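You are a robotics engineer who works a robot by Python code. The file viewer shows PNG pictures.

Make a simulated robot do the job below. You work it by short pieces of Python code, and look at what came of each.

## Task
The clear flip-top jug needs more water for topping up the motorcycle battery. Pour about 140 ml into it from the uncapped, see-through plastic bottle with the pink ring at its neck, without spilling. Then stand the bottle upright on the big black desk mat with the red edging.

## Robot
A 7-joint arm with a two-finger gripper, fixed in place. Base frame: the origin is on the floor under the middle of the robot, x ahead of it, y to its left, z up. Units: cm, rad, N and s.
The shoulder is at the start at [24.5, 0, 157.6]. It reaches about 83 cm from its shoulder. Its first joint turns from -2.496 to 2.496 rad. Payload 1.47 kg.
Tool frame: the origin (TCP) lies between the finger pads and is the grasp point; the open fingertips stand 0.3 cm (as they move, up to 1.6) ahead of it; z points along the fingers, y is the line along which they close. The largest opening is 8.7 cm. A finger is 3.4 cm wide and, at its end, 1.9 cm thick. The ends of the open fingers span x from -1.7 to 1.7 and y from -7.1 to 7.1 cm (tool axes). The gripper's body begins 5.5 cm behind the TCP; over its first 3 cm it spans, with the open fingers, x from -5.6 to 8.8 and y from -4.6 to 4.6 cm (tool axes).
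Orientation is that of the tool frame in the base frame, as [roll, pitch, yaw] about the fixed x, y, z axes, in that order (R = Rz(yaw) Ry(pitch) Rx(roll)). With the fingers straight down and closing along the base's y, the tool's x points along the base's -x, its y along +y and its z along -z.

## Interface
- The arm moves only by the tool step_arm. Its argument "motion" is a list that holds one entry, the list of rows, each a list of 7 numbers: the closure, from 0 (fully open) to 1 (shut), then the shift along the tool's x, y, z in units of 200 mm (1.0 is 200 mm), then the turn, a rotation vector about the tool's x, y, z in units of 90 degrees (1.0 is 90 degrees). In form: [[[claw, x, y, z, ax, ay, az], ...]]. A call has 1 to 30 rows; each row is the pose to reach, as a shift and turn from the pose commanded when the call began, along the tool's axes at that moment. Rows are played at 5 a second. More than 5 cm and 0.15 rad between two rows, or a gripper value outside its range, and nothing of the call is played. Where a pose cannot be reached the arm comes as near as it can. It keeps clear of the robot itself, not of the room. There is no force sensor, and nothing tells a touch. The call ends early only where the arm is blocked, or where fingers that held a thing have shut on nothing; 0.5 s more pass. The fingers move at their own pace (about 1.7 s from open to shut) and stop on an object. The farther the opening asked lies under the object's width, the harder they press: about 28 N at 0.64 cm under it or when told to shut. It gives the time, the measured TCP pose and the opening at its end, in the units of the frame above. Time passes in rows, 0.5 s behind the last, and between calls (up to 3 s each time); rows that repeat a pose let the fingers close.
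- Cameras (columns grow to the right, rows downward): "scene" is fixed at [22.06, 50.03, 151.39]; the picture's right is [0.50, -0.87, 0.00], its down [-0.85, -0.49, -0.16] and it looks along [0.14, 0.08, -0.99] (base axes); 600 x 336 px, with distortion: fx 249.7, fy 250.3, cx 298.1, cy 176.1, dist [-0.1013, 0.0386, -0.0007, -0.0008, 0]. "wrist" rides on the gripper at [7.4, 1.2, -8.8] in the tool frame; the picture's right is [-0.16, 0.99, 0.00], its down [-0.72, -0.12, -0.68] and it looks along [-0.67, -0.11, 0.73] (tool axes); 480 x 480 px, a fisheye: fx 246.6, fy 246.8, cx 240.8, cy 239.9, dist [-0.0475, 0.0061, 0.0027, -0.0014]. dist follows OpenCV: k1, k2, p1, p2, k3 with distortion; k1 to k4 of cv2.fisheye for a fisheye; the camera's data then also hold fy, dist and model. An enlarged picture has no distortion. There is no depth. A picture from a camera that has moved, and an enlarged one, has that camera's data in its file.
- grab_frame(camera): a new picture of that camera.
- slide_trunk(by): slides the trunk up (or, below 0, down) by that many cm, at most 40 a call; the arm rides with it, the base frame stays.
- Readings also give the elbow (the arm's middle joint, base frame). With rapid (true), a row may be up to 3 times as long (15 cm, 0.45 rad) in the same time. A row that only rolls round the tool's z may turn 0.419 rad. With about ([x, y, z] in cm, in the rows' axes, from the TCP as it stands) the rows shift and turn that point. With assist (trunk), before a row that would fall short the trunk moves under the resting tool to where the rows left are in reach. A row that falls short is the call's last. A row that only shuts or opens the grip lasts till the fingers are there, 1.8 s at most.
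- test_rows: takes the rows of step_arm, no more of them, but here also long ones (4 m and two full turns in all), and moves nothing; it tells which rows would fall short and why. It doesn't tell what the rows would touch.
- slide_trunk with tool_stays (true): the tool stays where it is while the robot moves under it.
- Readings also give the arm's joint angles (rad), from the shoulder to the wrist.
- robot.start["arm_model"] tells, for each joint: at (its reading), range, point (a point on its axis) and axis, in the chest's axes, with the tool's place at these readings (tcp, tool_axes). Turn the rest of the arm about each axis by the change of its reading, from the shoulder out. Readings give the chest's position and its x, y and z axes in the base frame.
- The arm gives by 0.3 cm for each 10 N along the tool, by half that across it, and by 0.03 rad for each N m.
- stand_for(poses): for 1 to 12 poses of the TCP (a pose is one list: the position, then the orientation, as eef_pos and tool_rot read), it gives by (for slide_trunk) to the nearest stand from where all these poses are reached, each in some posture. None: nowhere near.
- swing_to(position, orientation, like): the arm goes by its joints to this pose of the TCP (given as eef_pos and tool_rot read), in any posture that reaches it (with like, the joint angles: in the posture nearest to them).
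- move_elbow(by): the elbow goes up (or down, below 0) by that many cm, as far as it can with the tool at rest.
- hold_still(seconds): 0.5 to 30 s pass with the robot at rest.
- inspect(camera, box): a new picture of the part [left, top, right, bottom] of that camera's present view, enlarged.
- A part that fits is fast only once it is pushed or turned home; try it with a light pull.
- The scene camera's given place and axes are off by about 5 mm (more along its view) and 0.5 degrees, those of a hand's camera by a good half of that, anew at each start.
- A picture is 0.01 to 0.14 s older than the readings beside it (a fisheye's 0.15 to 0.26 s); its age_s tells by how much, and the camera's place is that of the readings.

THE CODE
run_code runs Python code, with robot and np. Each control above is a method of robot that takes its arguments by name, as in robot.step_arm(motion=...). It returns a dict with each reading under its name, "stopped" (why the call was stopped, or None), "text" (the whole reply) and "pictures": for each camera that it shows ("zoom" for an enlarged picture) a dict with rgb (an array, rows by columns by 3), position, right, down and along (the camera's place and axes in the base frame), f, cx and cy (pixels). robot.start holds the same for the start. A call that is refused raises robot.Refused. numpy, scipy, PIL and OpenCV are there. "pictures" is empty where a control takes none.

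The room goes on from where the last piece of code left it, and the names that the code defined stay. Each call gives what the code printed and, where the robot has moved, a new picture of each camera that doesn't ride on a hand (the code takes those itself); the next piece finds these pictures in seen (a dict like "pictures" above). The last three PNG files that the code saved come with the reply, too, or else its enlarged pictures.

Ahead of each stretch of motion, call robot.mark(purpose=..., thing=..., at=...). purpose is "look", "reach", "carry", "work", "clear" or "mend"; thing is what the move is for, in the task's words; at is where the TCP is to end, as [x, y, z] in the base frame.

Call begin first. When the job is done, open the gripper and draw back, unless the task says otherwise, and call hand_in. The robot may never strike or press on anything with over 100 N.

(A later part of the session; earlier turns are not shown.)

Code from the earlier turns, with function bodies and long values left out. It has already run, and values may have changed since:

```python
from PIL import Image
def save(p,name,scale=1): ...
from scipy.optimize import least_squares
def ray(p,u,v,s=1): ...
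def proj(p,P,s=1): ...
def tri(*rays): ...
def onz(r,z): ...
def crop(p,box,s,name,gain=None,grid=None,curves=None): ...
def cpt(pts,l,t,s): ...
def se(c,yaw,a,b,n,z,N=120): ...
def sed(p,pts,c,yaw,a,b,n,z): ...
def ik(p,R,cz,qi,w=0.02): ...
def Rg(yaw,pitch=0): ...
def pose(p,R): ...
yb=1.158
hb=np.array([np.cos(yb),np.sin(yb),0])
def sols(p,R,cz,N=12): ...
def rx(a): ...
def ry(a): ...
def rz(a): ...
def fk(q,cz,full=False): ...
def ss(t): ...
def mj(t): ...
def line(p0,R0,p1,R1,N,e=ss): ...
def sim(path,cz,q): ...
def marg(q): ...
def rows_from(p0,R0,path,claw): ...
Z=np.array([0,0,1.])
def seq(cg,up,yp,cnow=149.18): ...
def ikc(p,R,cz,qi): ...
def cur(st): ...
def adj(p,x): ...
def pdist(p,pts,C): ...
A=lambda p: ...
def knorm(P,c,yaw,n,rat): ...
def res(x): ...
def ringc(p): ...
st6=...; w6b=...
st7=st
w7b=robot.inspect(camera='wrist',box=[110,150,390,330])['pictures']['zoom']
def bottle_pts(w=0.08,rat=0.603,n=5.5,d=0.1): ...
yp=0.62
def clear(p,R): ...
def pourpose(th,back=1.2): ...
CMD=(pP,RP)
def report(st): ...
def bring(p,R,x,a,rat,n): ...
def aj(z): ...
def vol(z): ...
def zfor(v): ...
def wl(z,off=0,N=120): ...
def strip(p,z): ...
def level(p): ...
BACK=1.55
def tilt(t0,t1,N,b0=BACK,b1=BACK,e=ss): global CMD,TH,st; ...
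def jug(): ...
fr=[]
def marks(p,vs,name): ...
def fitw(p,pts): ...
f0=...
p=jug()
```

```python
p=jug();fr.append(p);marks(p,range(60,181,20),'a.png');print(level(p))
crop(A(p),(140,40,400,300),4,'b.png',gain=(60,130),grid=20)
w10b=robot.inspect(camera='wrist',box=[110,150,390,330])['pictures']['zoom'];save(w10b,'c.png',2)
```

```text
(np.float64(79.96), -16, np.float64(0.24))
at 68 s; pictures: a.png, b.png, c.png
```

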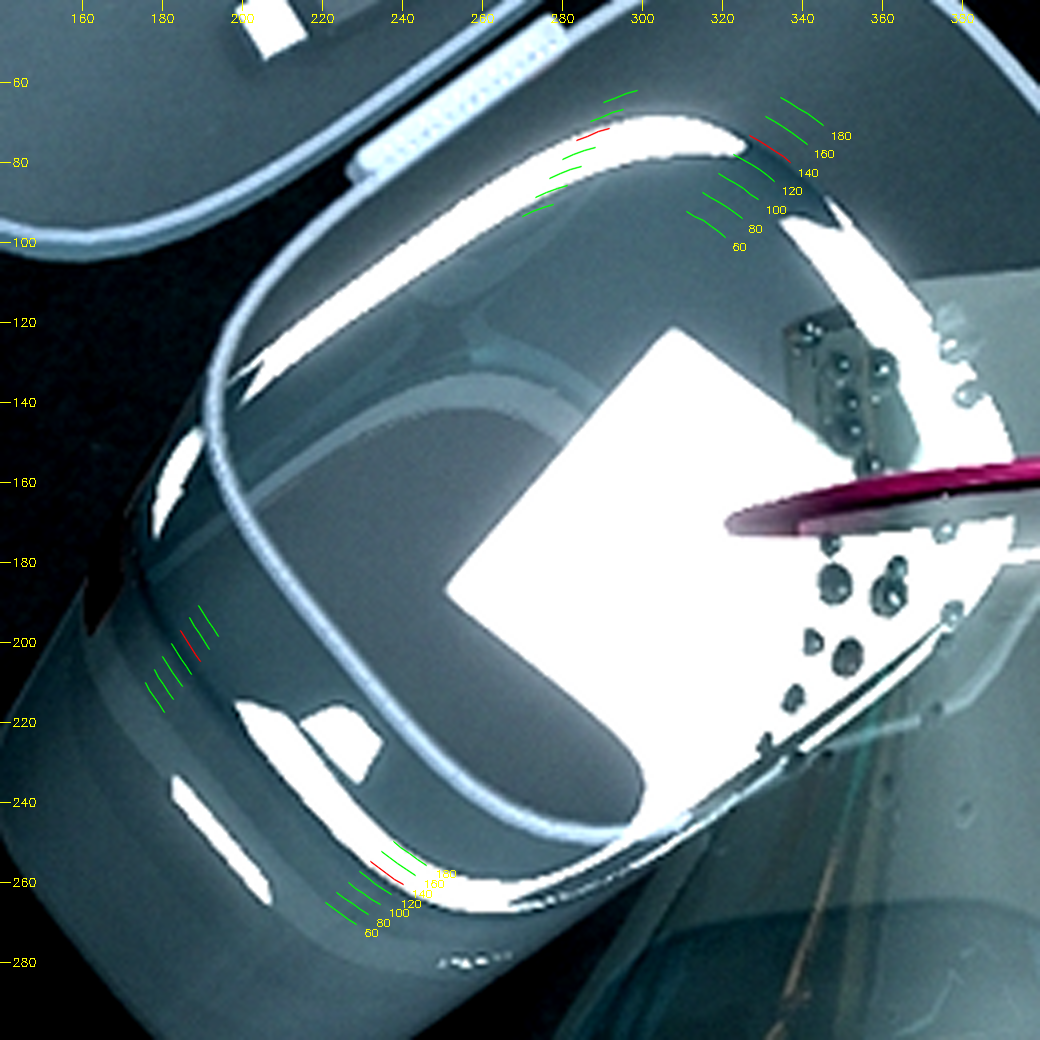

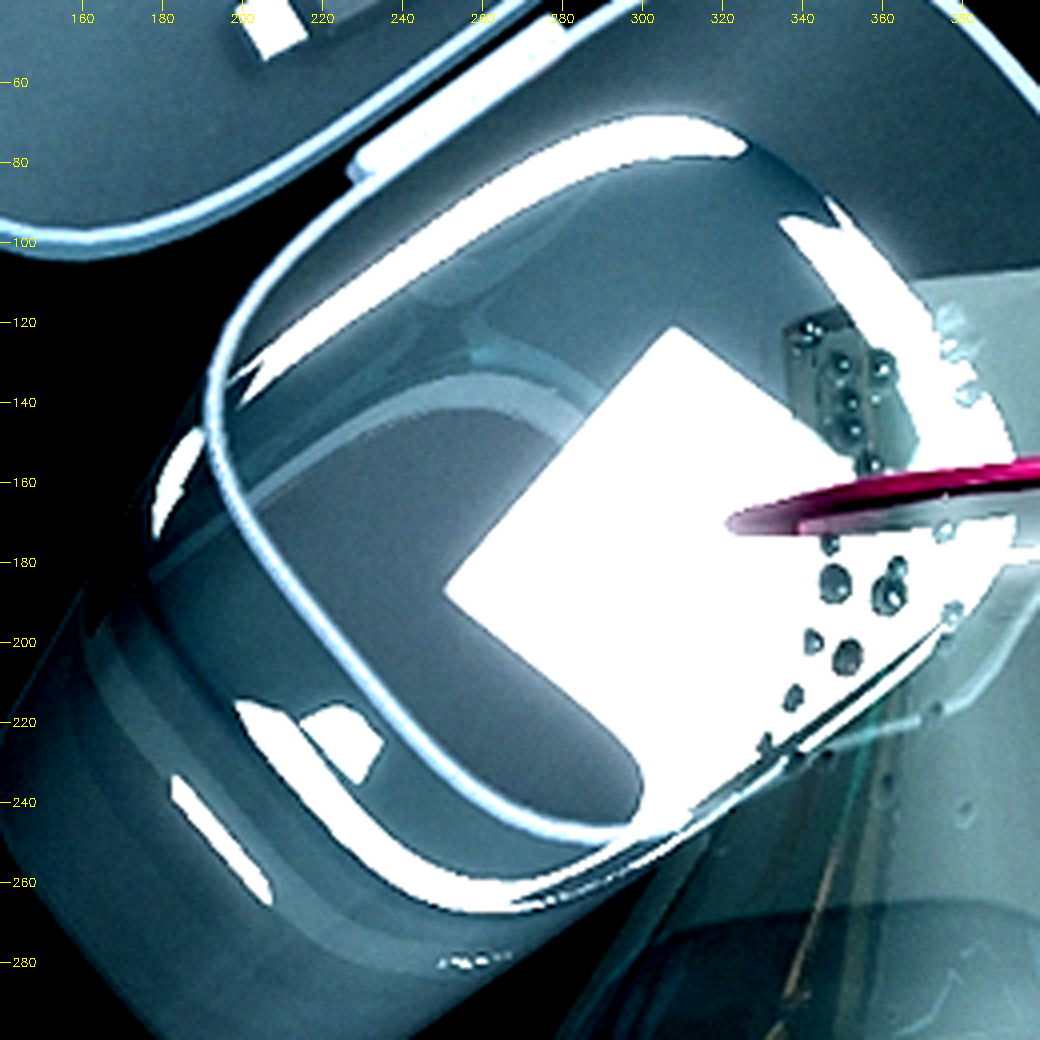

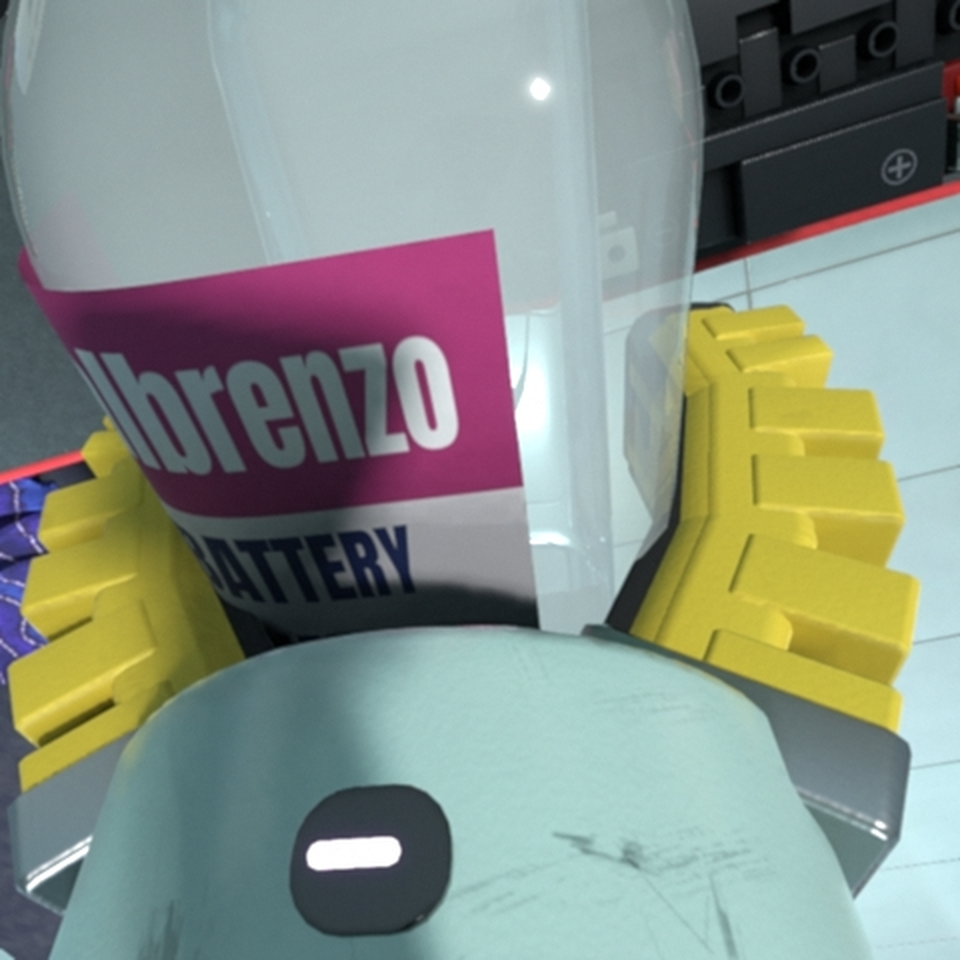

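```python
f2=fitw(fr[-1],[(660,115),(720,125),(770,153),(805,182),(880,260),(935,325),(1000,420),(1015,520),(570,143),(480,195),(370,268),(270,345),(140,560),(160,622),(215,697),(290,790),(350,855),(410,897),(480,913)])
print(f2,'added',f2[1]-f0[1])
pC,RC=CMD
cpl=np.array([28.3,55.0,0]);pE=cpl-hb*1.2+Z*102.0;N=25
back=[(pC+(pE-pC)*mj(k/N)+Z*1.5*np.sin(np.pi*ss(k/N)),Rg(yp+(yb-yp)*mj(k/N),np.radians(78)*(1-mj(k/N)))) for k in range(1,N+1)]
cl=np.array([clear(*c) for c in back]);print(cl.T)
t=robot.test_rows(motion=[rows_from(pC,RC,back,1)])['text'];print(t)
if 'every row' in t and cl[:,:2].min()>1.5 and 131<f2[1]-f0[1]<150:
    robot.mark(purpose='carry',thing='see-through plastic bottle with the pink ring, onto the black desk mat',at=[float(pE[0]),float(pE[1]),83.35])
    st=robot.step_arm(motion=[rows_from(pC,RC,back,1)]);print(st['text'],st['stopped']);CMD=back[-1]
    p,R=cur(st)
    if st['stopped'] is None and np.linalg.norm(p-pE)<0.6 and abs(st['width']-6.85)<0.2:
        st=robot.slide_trunk(by=-17.5);print(st['text']);CMD=(pE-Z*17.5,CMD[1])
        w11b=robot.inspect(camera='wrist',box=[110,150,390,330])['pictures']['zoom'];save(w11b,'a.png',2)
        s11=robot.inspect(camera='scene',box=[255,157,328,230])['pictures']['zoom'];s11['vid']='s';save(s11,'b.png',2)
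```

```text
(array([83.399,  0.052]), np.float64(133.99885494626665), np.float64(0.02372415572453785)) added 132.1493924059857
[[ 2.1  2.2  2.3  2.6  2.9  3.4  4.1  5.2  6.6  8.2  9.7 11.  12.2 13.3 14.5 15.8 17.  18.2 19.3 20.1 20.8 21.2 21.4 21.4 21.4]
 [ 2.1  2.2  2.5  2.9  3.5  4.3  5.2  6.3  7.4  8.7 10.4 12.2 14.1 16.1 18.  19.6 20.9 22.1 23.2 24.  24.6 25.  25.3 25.4 25.4]
 [83.6 83.7 83.8 84.  84.2 84.4 84.7 85.1 85.5 86.1 86.6 87.3 88.  88.8 89.6 90.4 91.1 91.8 92.4 92.8 93.1 93.3 93.4 93.4 93.4]]
every row is in reach
time: 73.7
eef_pos: [28.05, 53.94, 102.04]
tool_rot: [-2.853, -1.562, 0.872]
width: 6.79
joint angles: [-1.878, 0.173, 0.068, 0.161, -1.953, -0.236, -0.929]
elbow: [21.31, 19.97, 107.81]
joints allow a turn about the tool's z of: [3.84, -2.094]
trunk travel left (down, up): [-75.8, 48.2]
chest position: [0.03, -0.02, 138.39]
chest axes: [[1.0, 0.0, -0.0002], [0.0, 1.0, -0.0003], [0.0002, 0.0003, 1.0]] None
time: 76.5
eef_pos: [28.02, 53.79, 84.48]
tool_rot: [-2.848, -1.568, 0.872]
width: 6.79
joint angles: [-1.511, 0.173, -0.119, 0.15, -2.379, -0.232, -0.862]
elbow: [20.8, 19.91, 90.61]
trunk travel left (down, up): [-58.5, 65.5]
chest position: [-0.06, -0.04, 121.04]
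chest axes: [[1.0, 0.0, -0.0002], [0.0, 1.0, -0.0004], [0.0002, 0.0004, 1.0]]
at 76 s; pictures: scene, a.png, b.png
```

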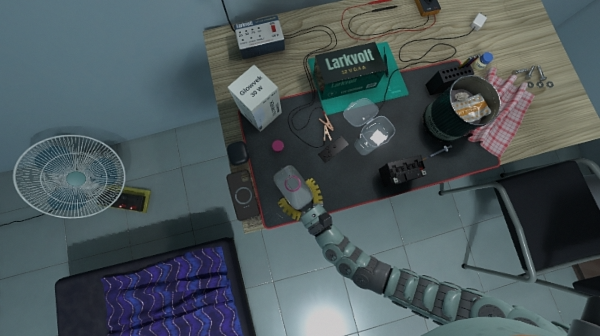

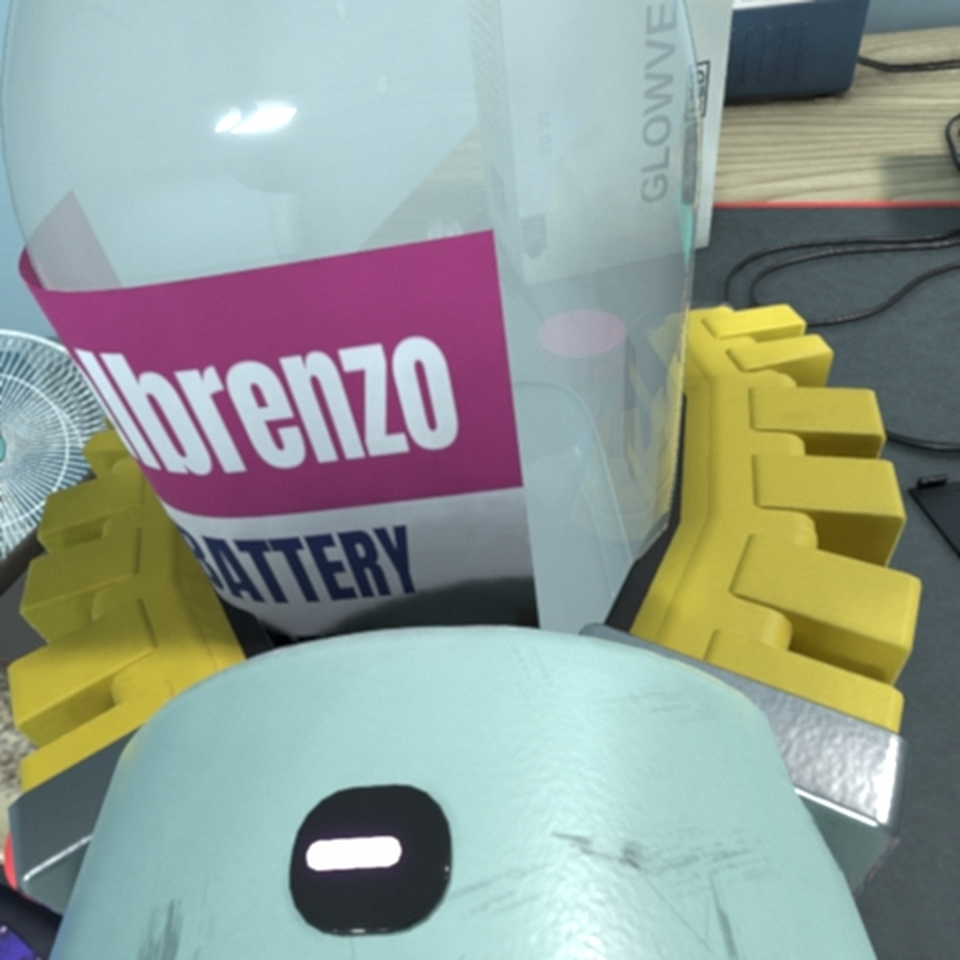

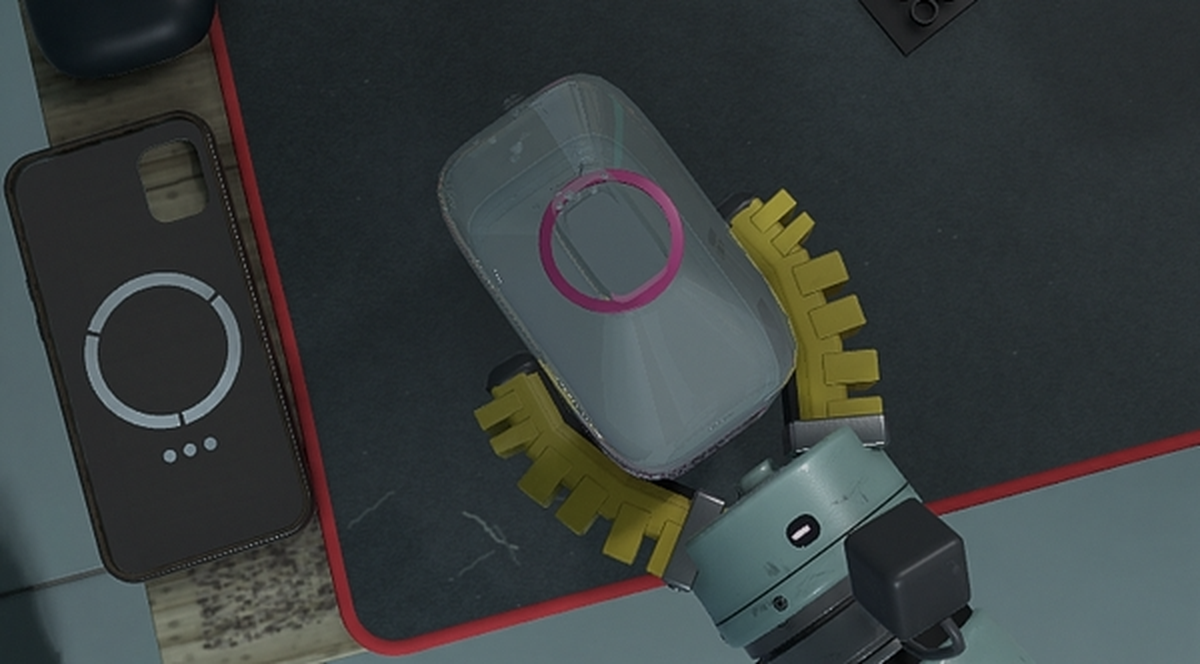

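```python
def blevel(w,stx,pts):
    p,R=cur(stx);c=p+R@[0,-0.1,1.2];pts=cpt(pts,0,0,2)
    s=least_squares(lambda x:pdist(A(w),pts,se(c,yb,5.1,5.1*.605,5.6,x[0])),[p[2]-2]);return s.x[0]-p[2],np.std(s.fun)
a6=blevel(w6b,st6,[(520,306),(545,305),(572,315)]);a7=blevel(w7b,st7,[(520,316),(545,315),(572,325)]);a11=blevel(w11b,st,[(525,382),(548,382),(572,392)])
print(a6,a7,a11,(a6[0]-a11[0])*60,(a7[0]-a11[0])*60)
Image.fromarray(np.hstack([crop(w,(240,130,340,300),4,None,gain=(100,190),grid=20) for w in (w6b,w7b,w11b)])).save('a.png')
p=jug();fr.append(p);marks(p,range(60,181,20),'b.png')
s12=robot.inspect(camera='scene',box=[325,95,425,195])['pictures']['zoom'];crop(s12,(0,0,600,332),2,'c.png',gain=(10,150))
```

```text
(np.float64(-1.1773054585288492), np.float64(0.0024766304807889014)) (np.float64(-1.413616425386337), np.float64(0.00035740985007076675)) (np.float64(-3.4604167918487434), np.float64(0.00012087561849499523)) 136.98667999919365 122.80802198774438
at 76 s; pictures: a.png, b.png, c.png
```

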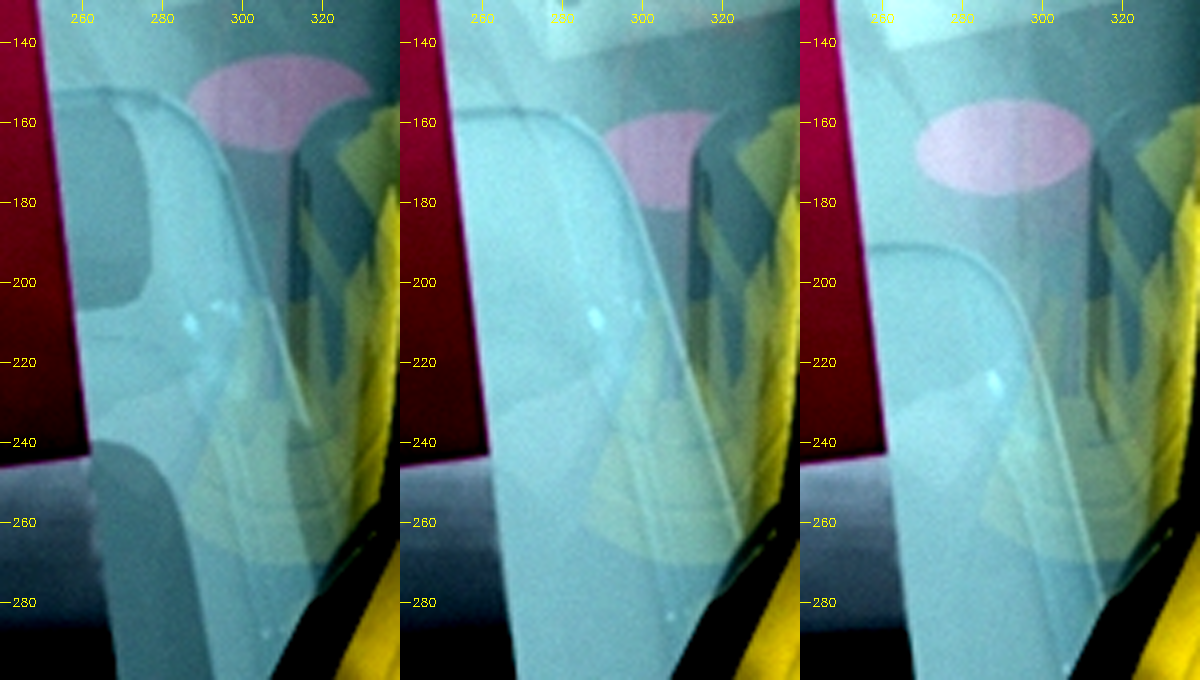

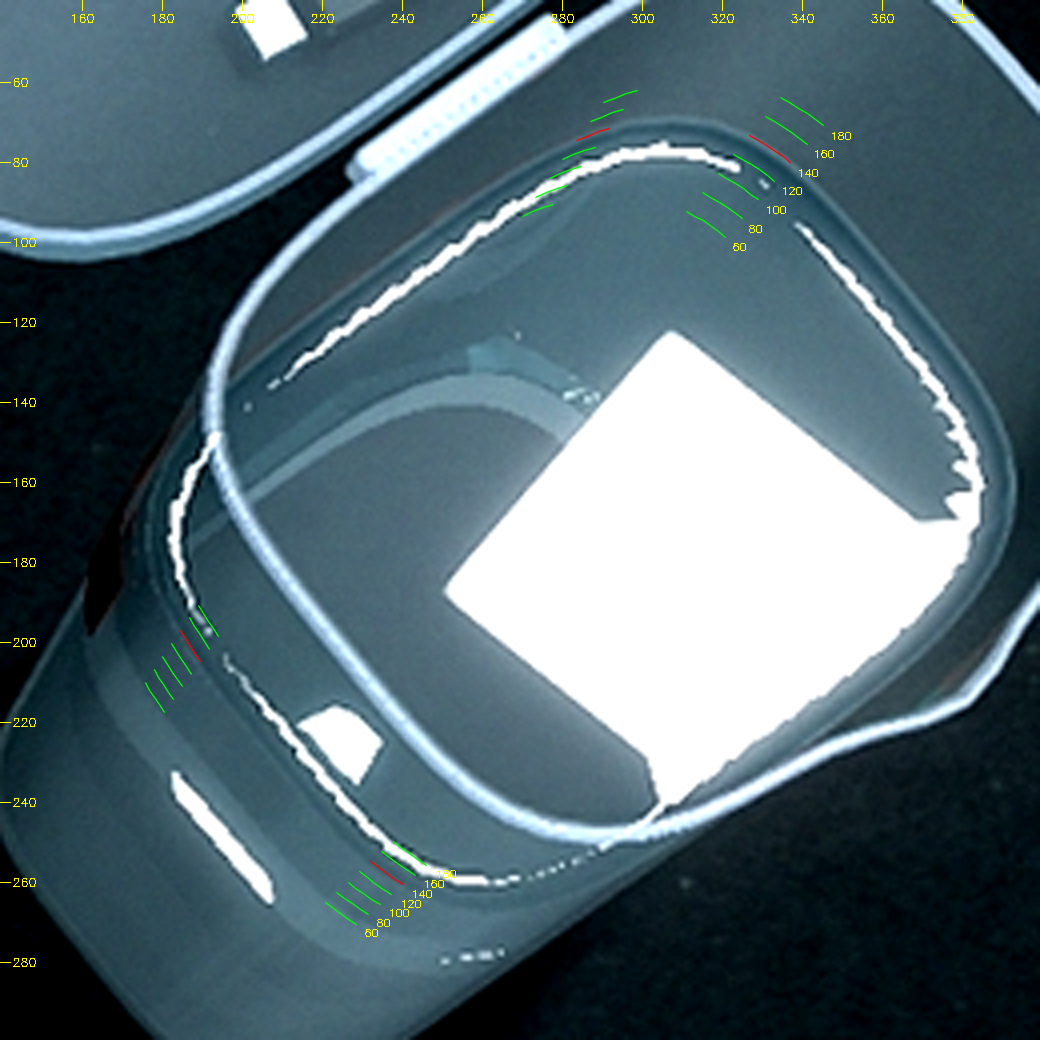

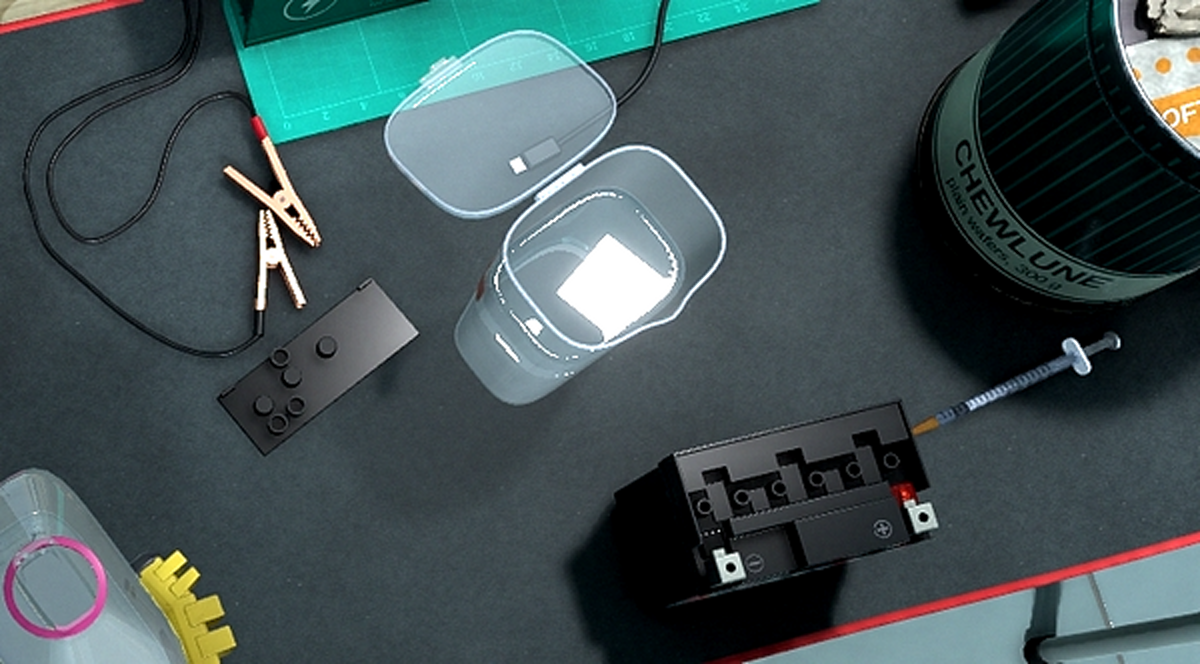

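```python
print(level(fr[-1]))
pC,RC=CMD;pD=pC-Z*1.17;pOut=pD-hb*12+Z*2
t=robot.test_rows(motion=[rows_from(pC,RC,[(pD,RC),(pOut,RC)],1)])['text'];print(t)
if 'every row' in t:
    robot.mark(purpose='carry',thing='see-through plastic bottle with the pink ring, onto the black desk mat',at=[float(v) for v in pD])
    st=robot.step_arm(motion=[rows_from(pC,RC,line(pC,RC,pD,RC,4),1)]);print(st['eef_pos'],st['stopped'])
    robot.mark(purpose='clear',thing='see-through plastic bottle with the pink ring',at=[float(v) for v in pOut])
    st=robot.step_arm(motion=[rows_from(pD,RC,[(pD,RC)],0)]);print(st['eef_pos'],st['width'])
    if st['width']>8.3:
        st=robot.step_arm(motion=[rows_from(pD,RC,line(pD,RC,pOut,RC,8),0)]);print(st['text'])
    w13=robot.grab_frame(camera='wrist')['pictures']['wrist'];save(w13,'a.png',2)
    w13c=robot.inspect(camera='wrist',box=[170,110,330,280])['pictures']['zoom']
    s13=robot.inspect(camera='scene',box=[255,157,328,230])['pictures']['zoom'];s13['vid']='s'
    c13=onz(ray(A(s13),*ringc(s13)[0]),94.43);print(c13)
    crop(A(w13c),(0,0,480,480),2,'b.png',curves=[(se(c13,yb,5.1,5.1*.605,5.6,82.25-140/60),(255,0,0)),(se(c13,yb,5.05,5.05*.605,5.6,75.0),(0,255,0))])
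    s14=robot.inspect(camera='scene',box=[200,0,600,260])['pictures']['zoom'];save(s14,'c.png',2)
```

```text
(np.float64(83.48), 138, np.float64(0.79))
every row is in reach
[27.94, 53.88, 83.58] None
[27.8, 54.03, 83.37] 8.68
time: 81.2
eef_pos: [23.3, 42.87, 85.26]
tool_rot: [-2.652, -1.57, 0.675]
width: 8.68
joint angles: [-1.588, -0.005, -0.246, 0.332, -2.438, -0.195, -1.143]
elbow: [15.8, 7.48, 88.47]
joints allow a turn about the tool's z of: [4.363, -2.094]
trunk travel left (down, up): [-58.5, 65.5]
chest position: [-0.05, -0.0, 121.04]
chest axes: [[1.0, 0.0, 0.0], [0.0, 1.0, 0.0001], [0.0, -0.0001, 1.0]]
[28.385 54.912 94.43 ]
at 81 s; pictures: scene, a.png, b.png, c.png
```

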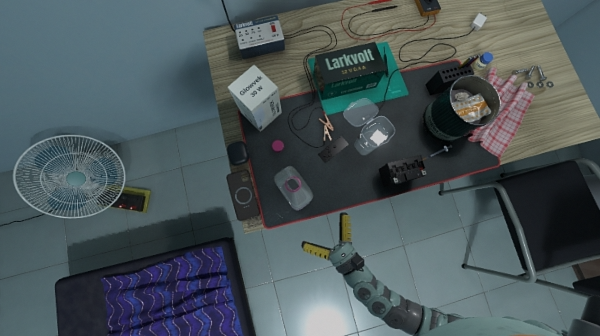

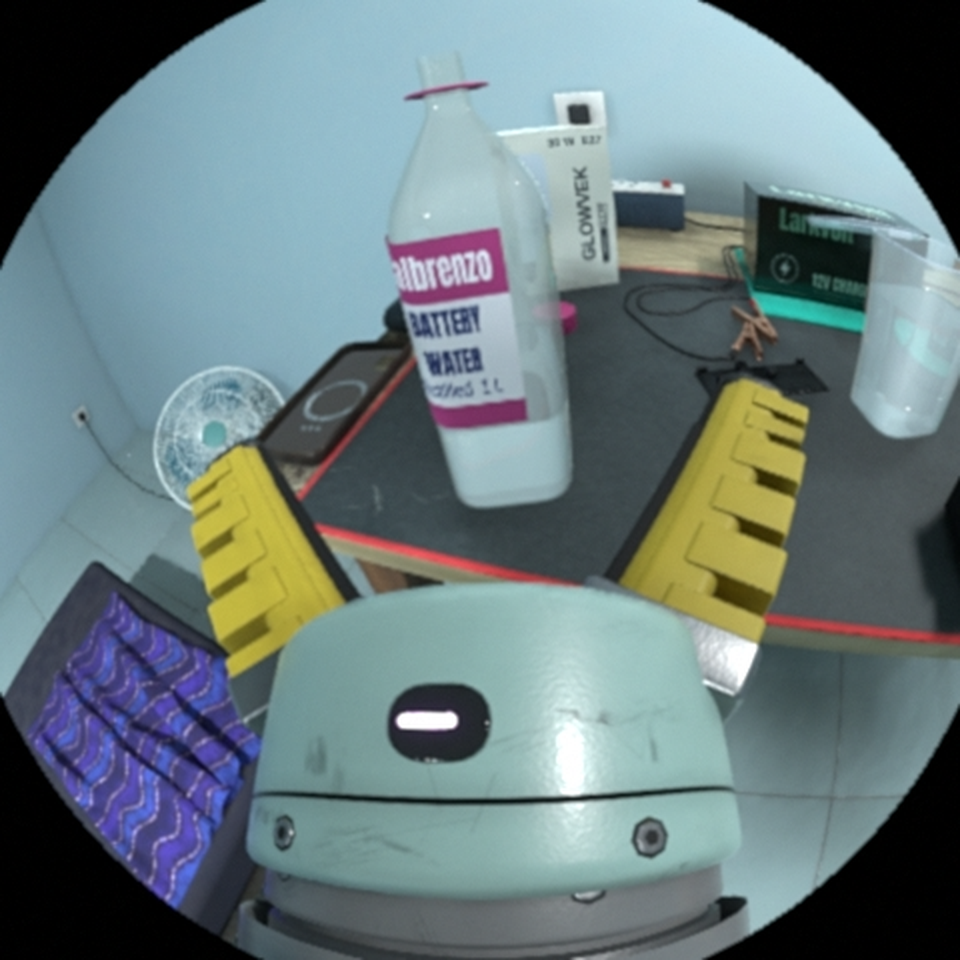

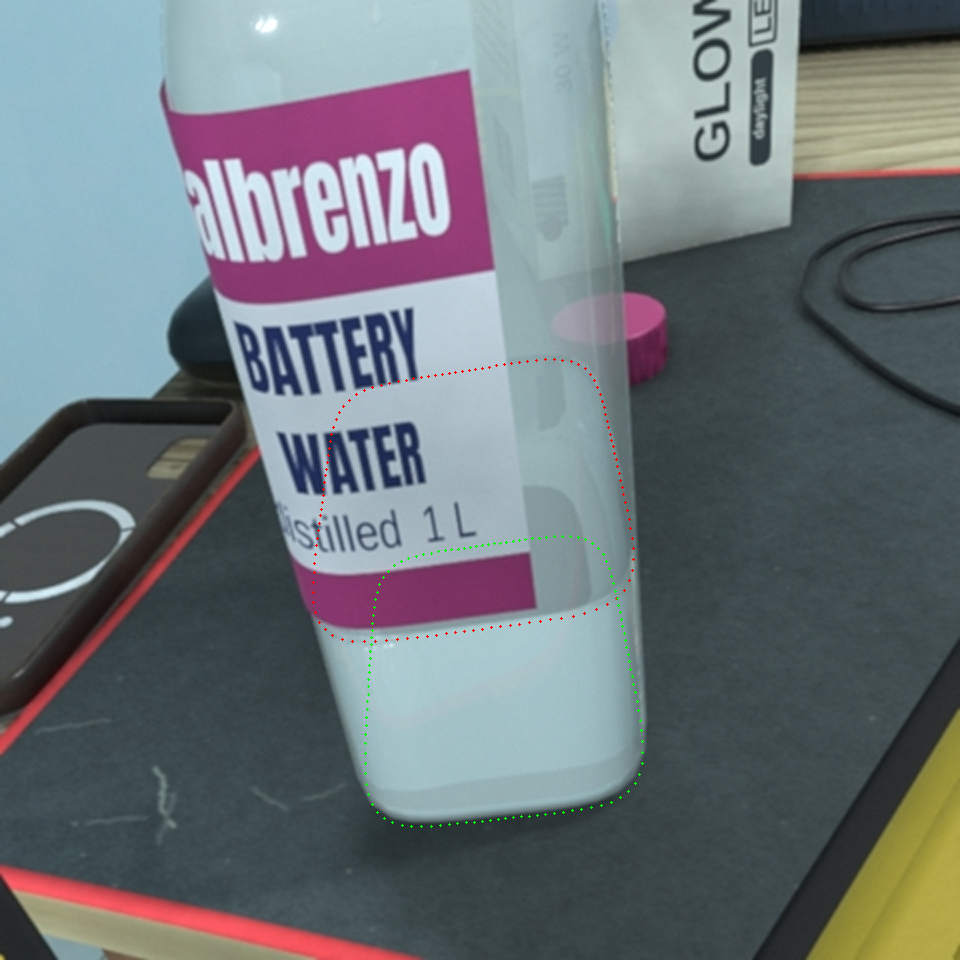

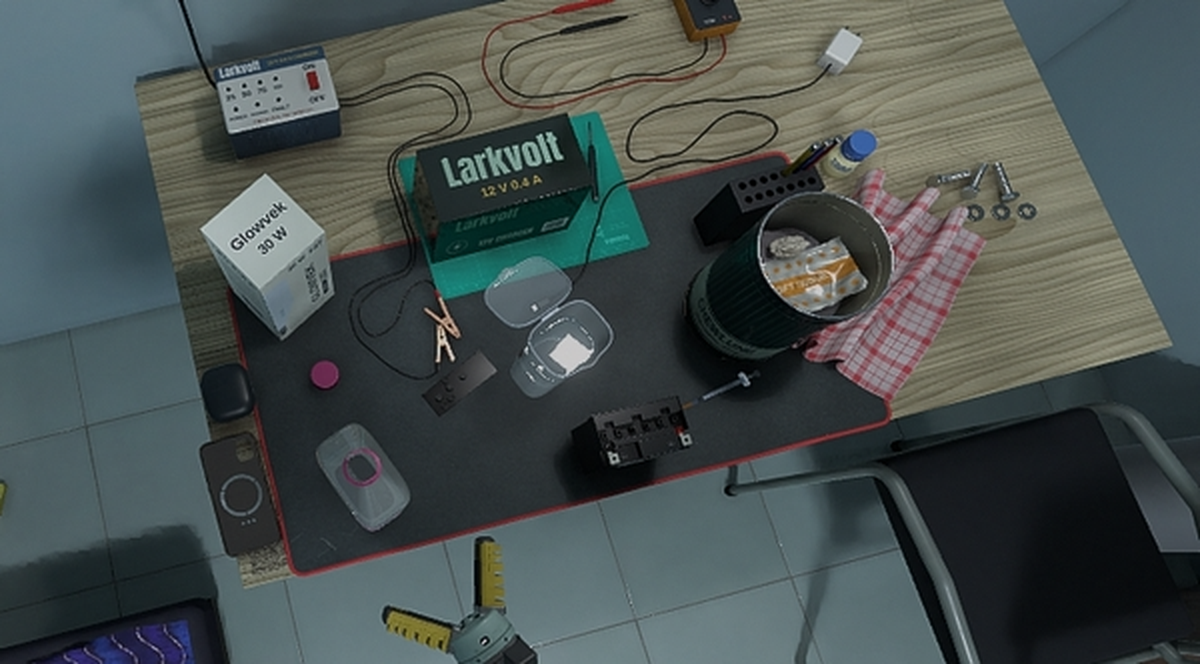

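Request:
hand_in()

```text
Handed in.
```

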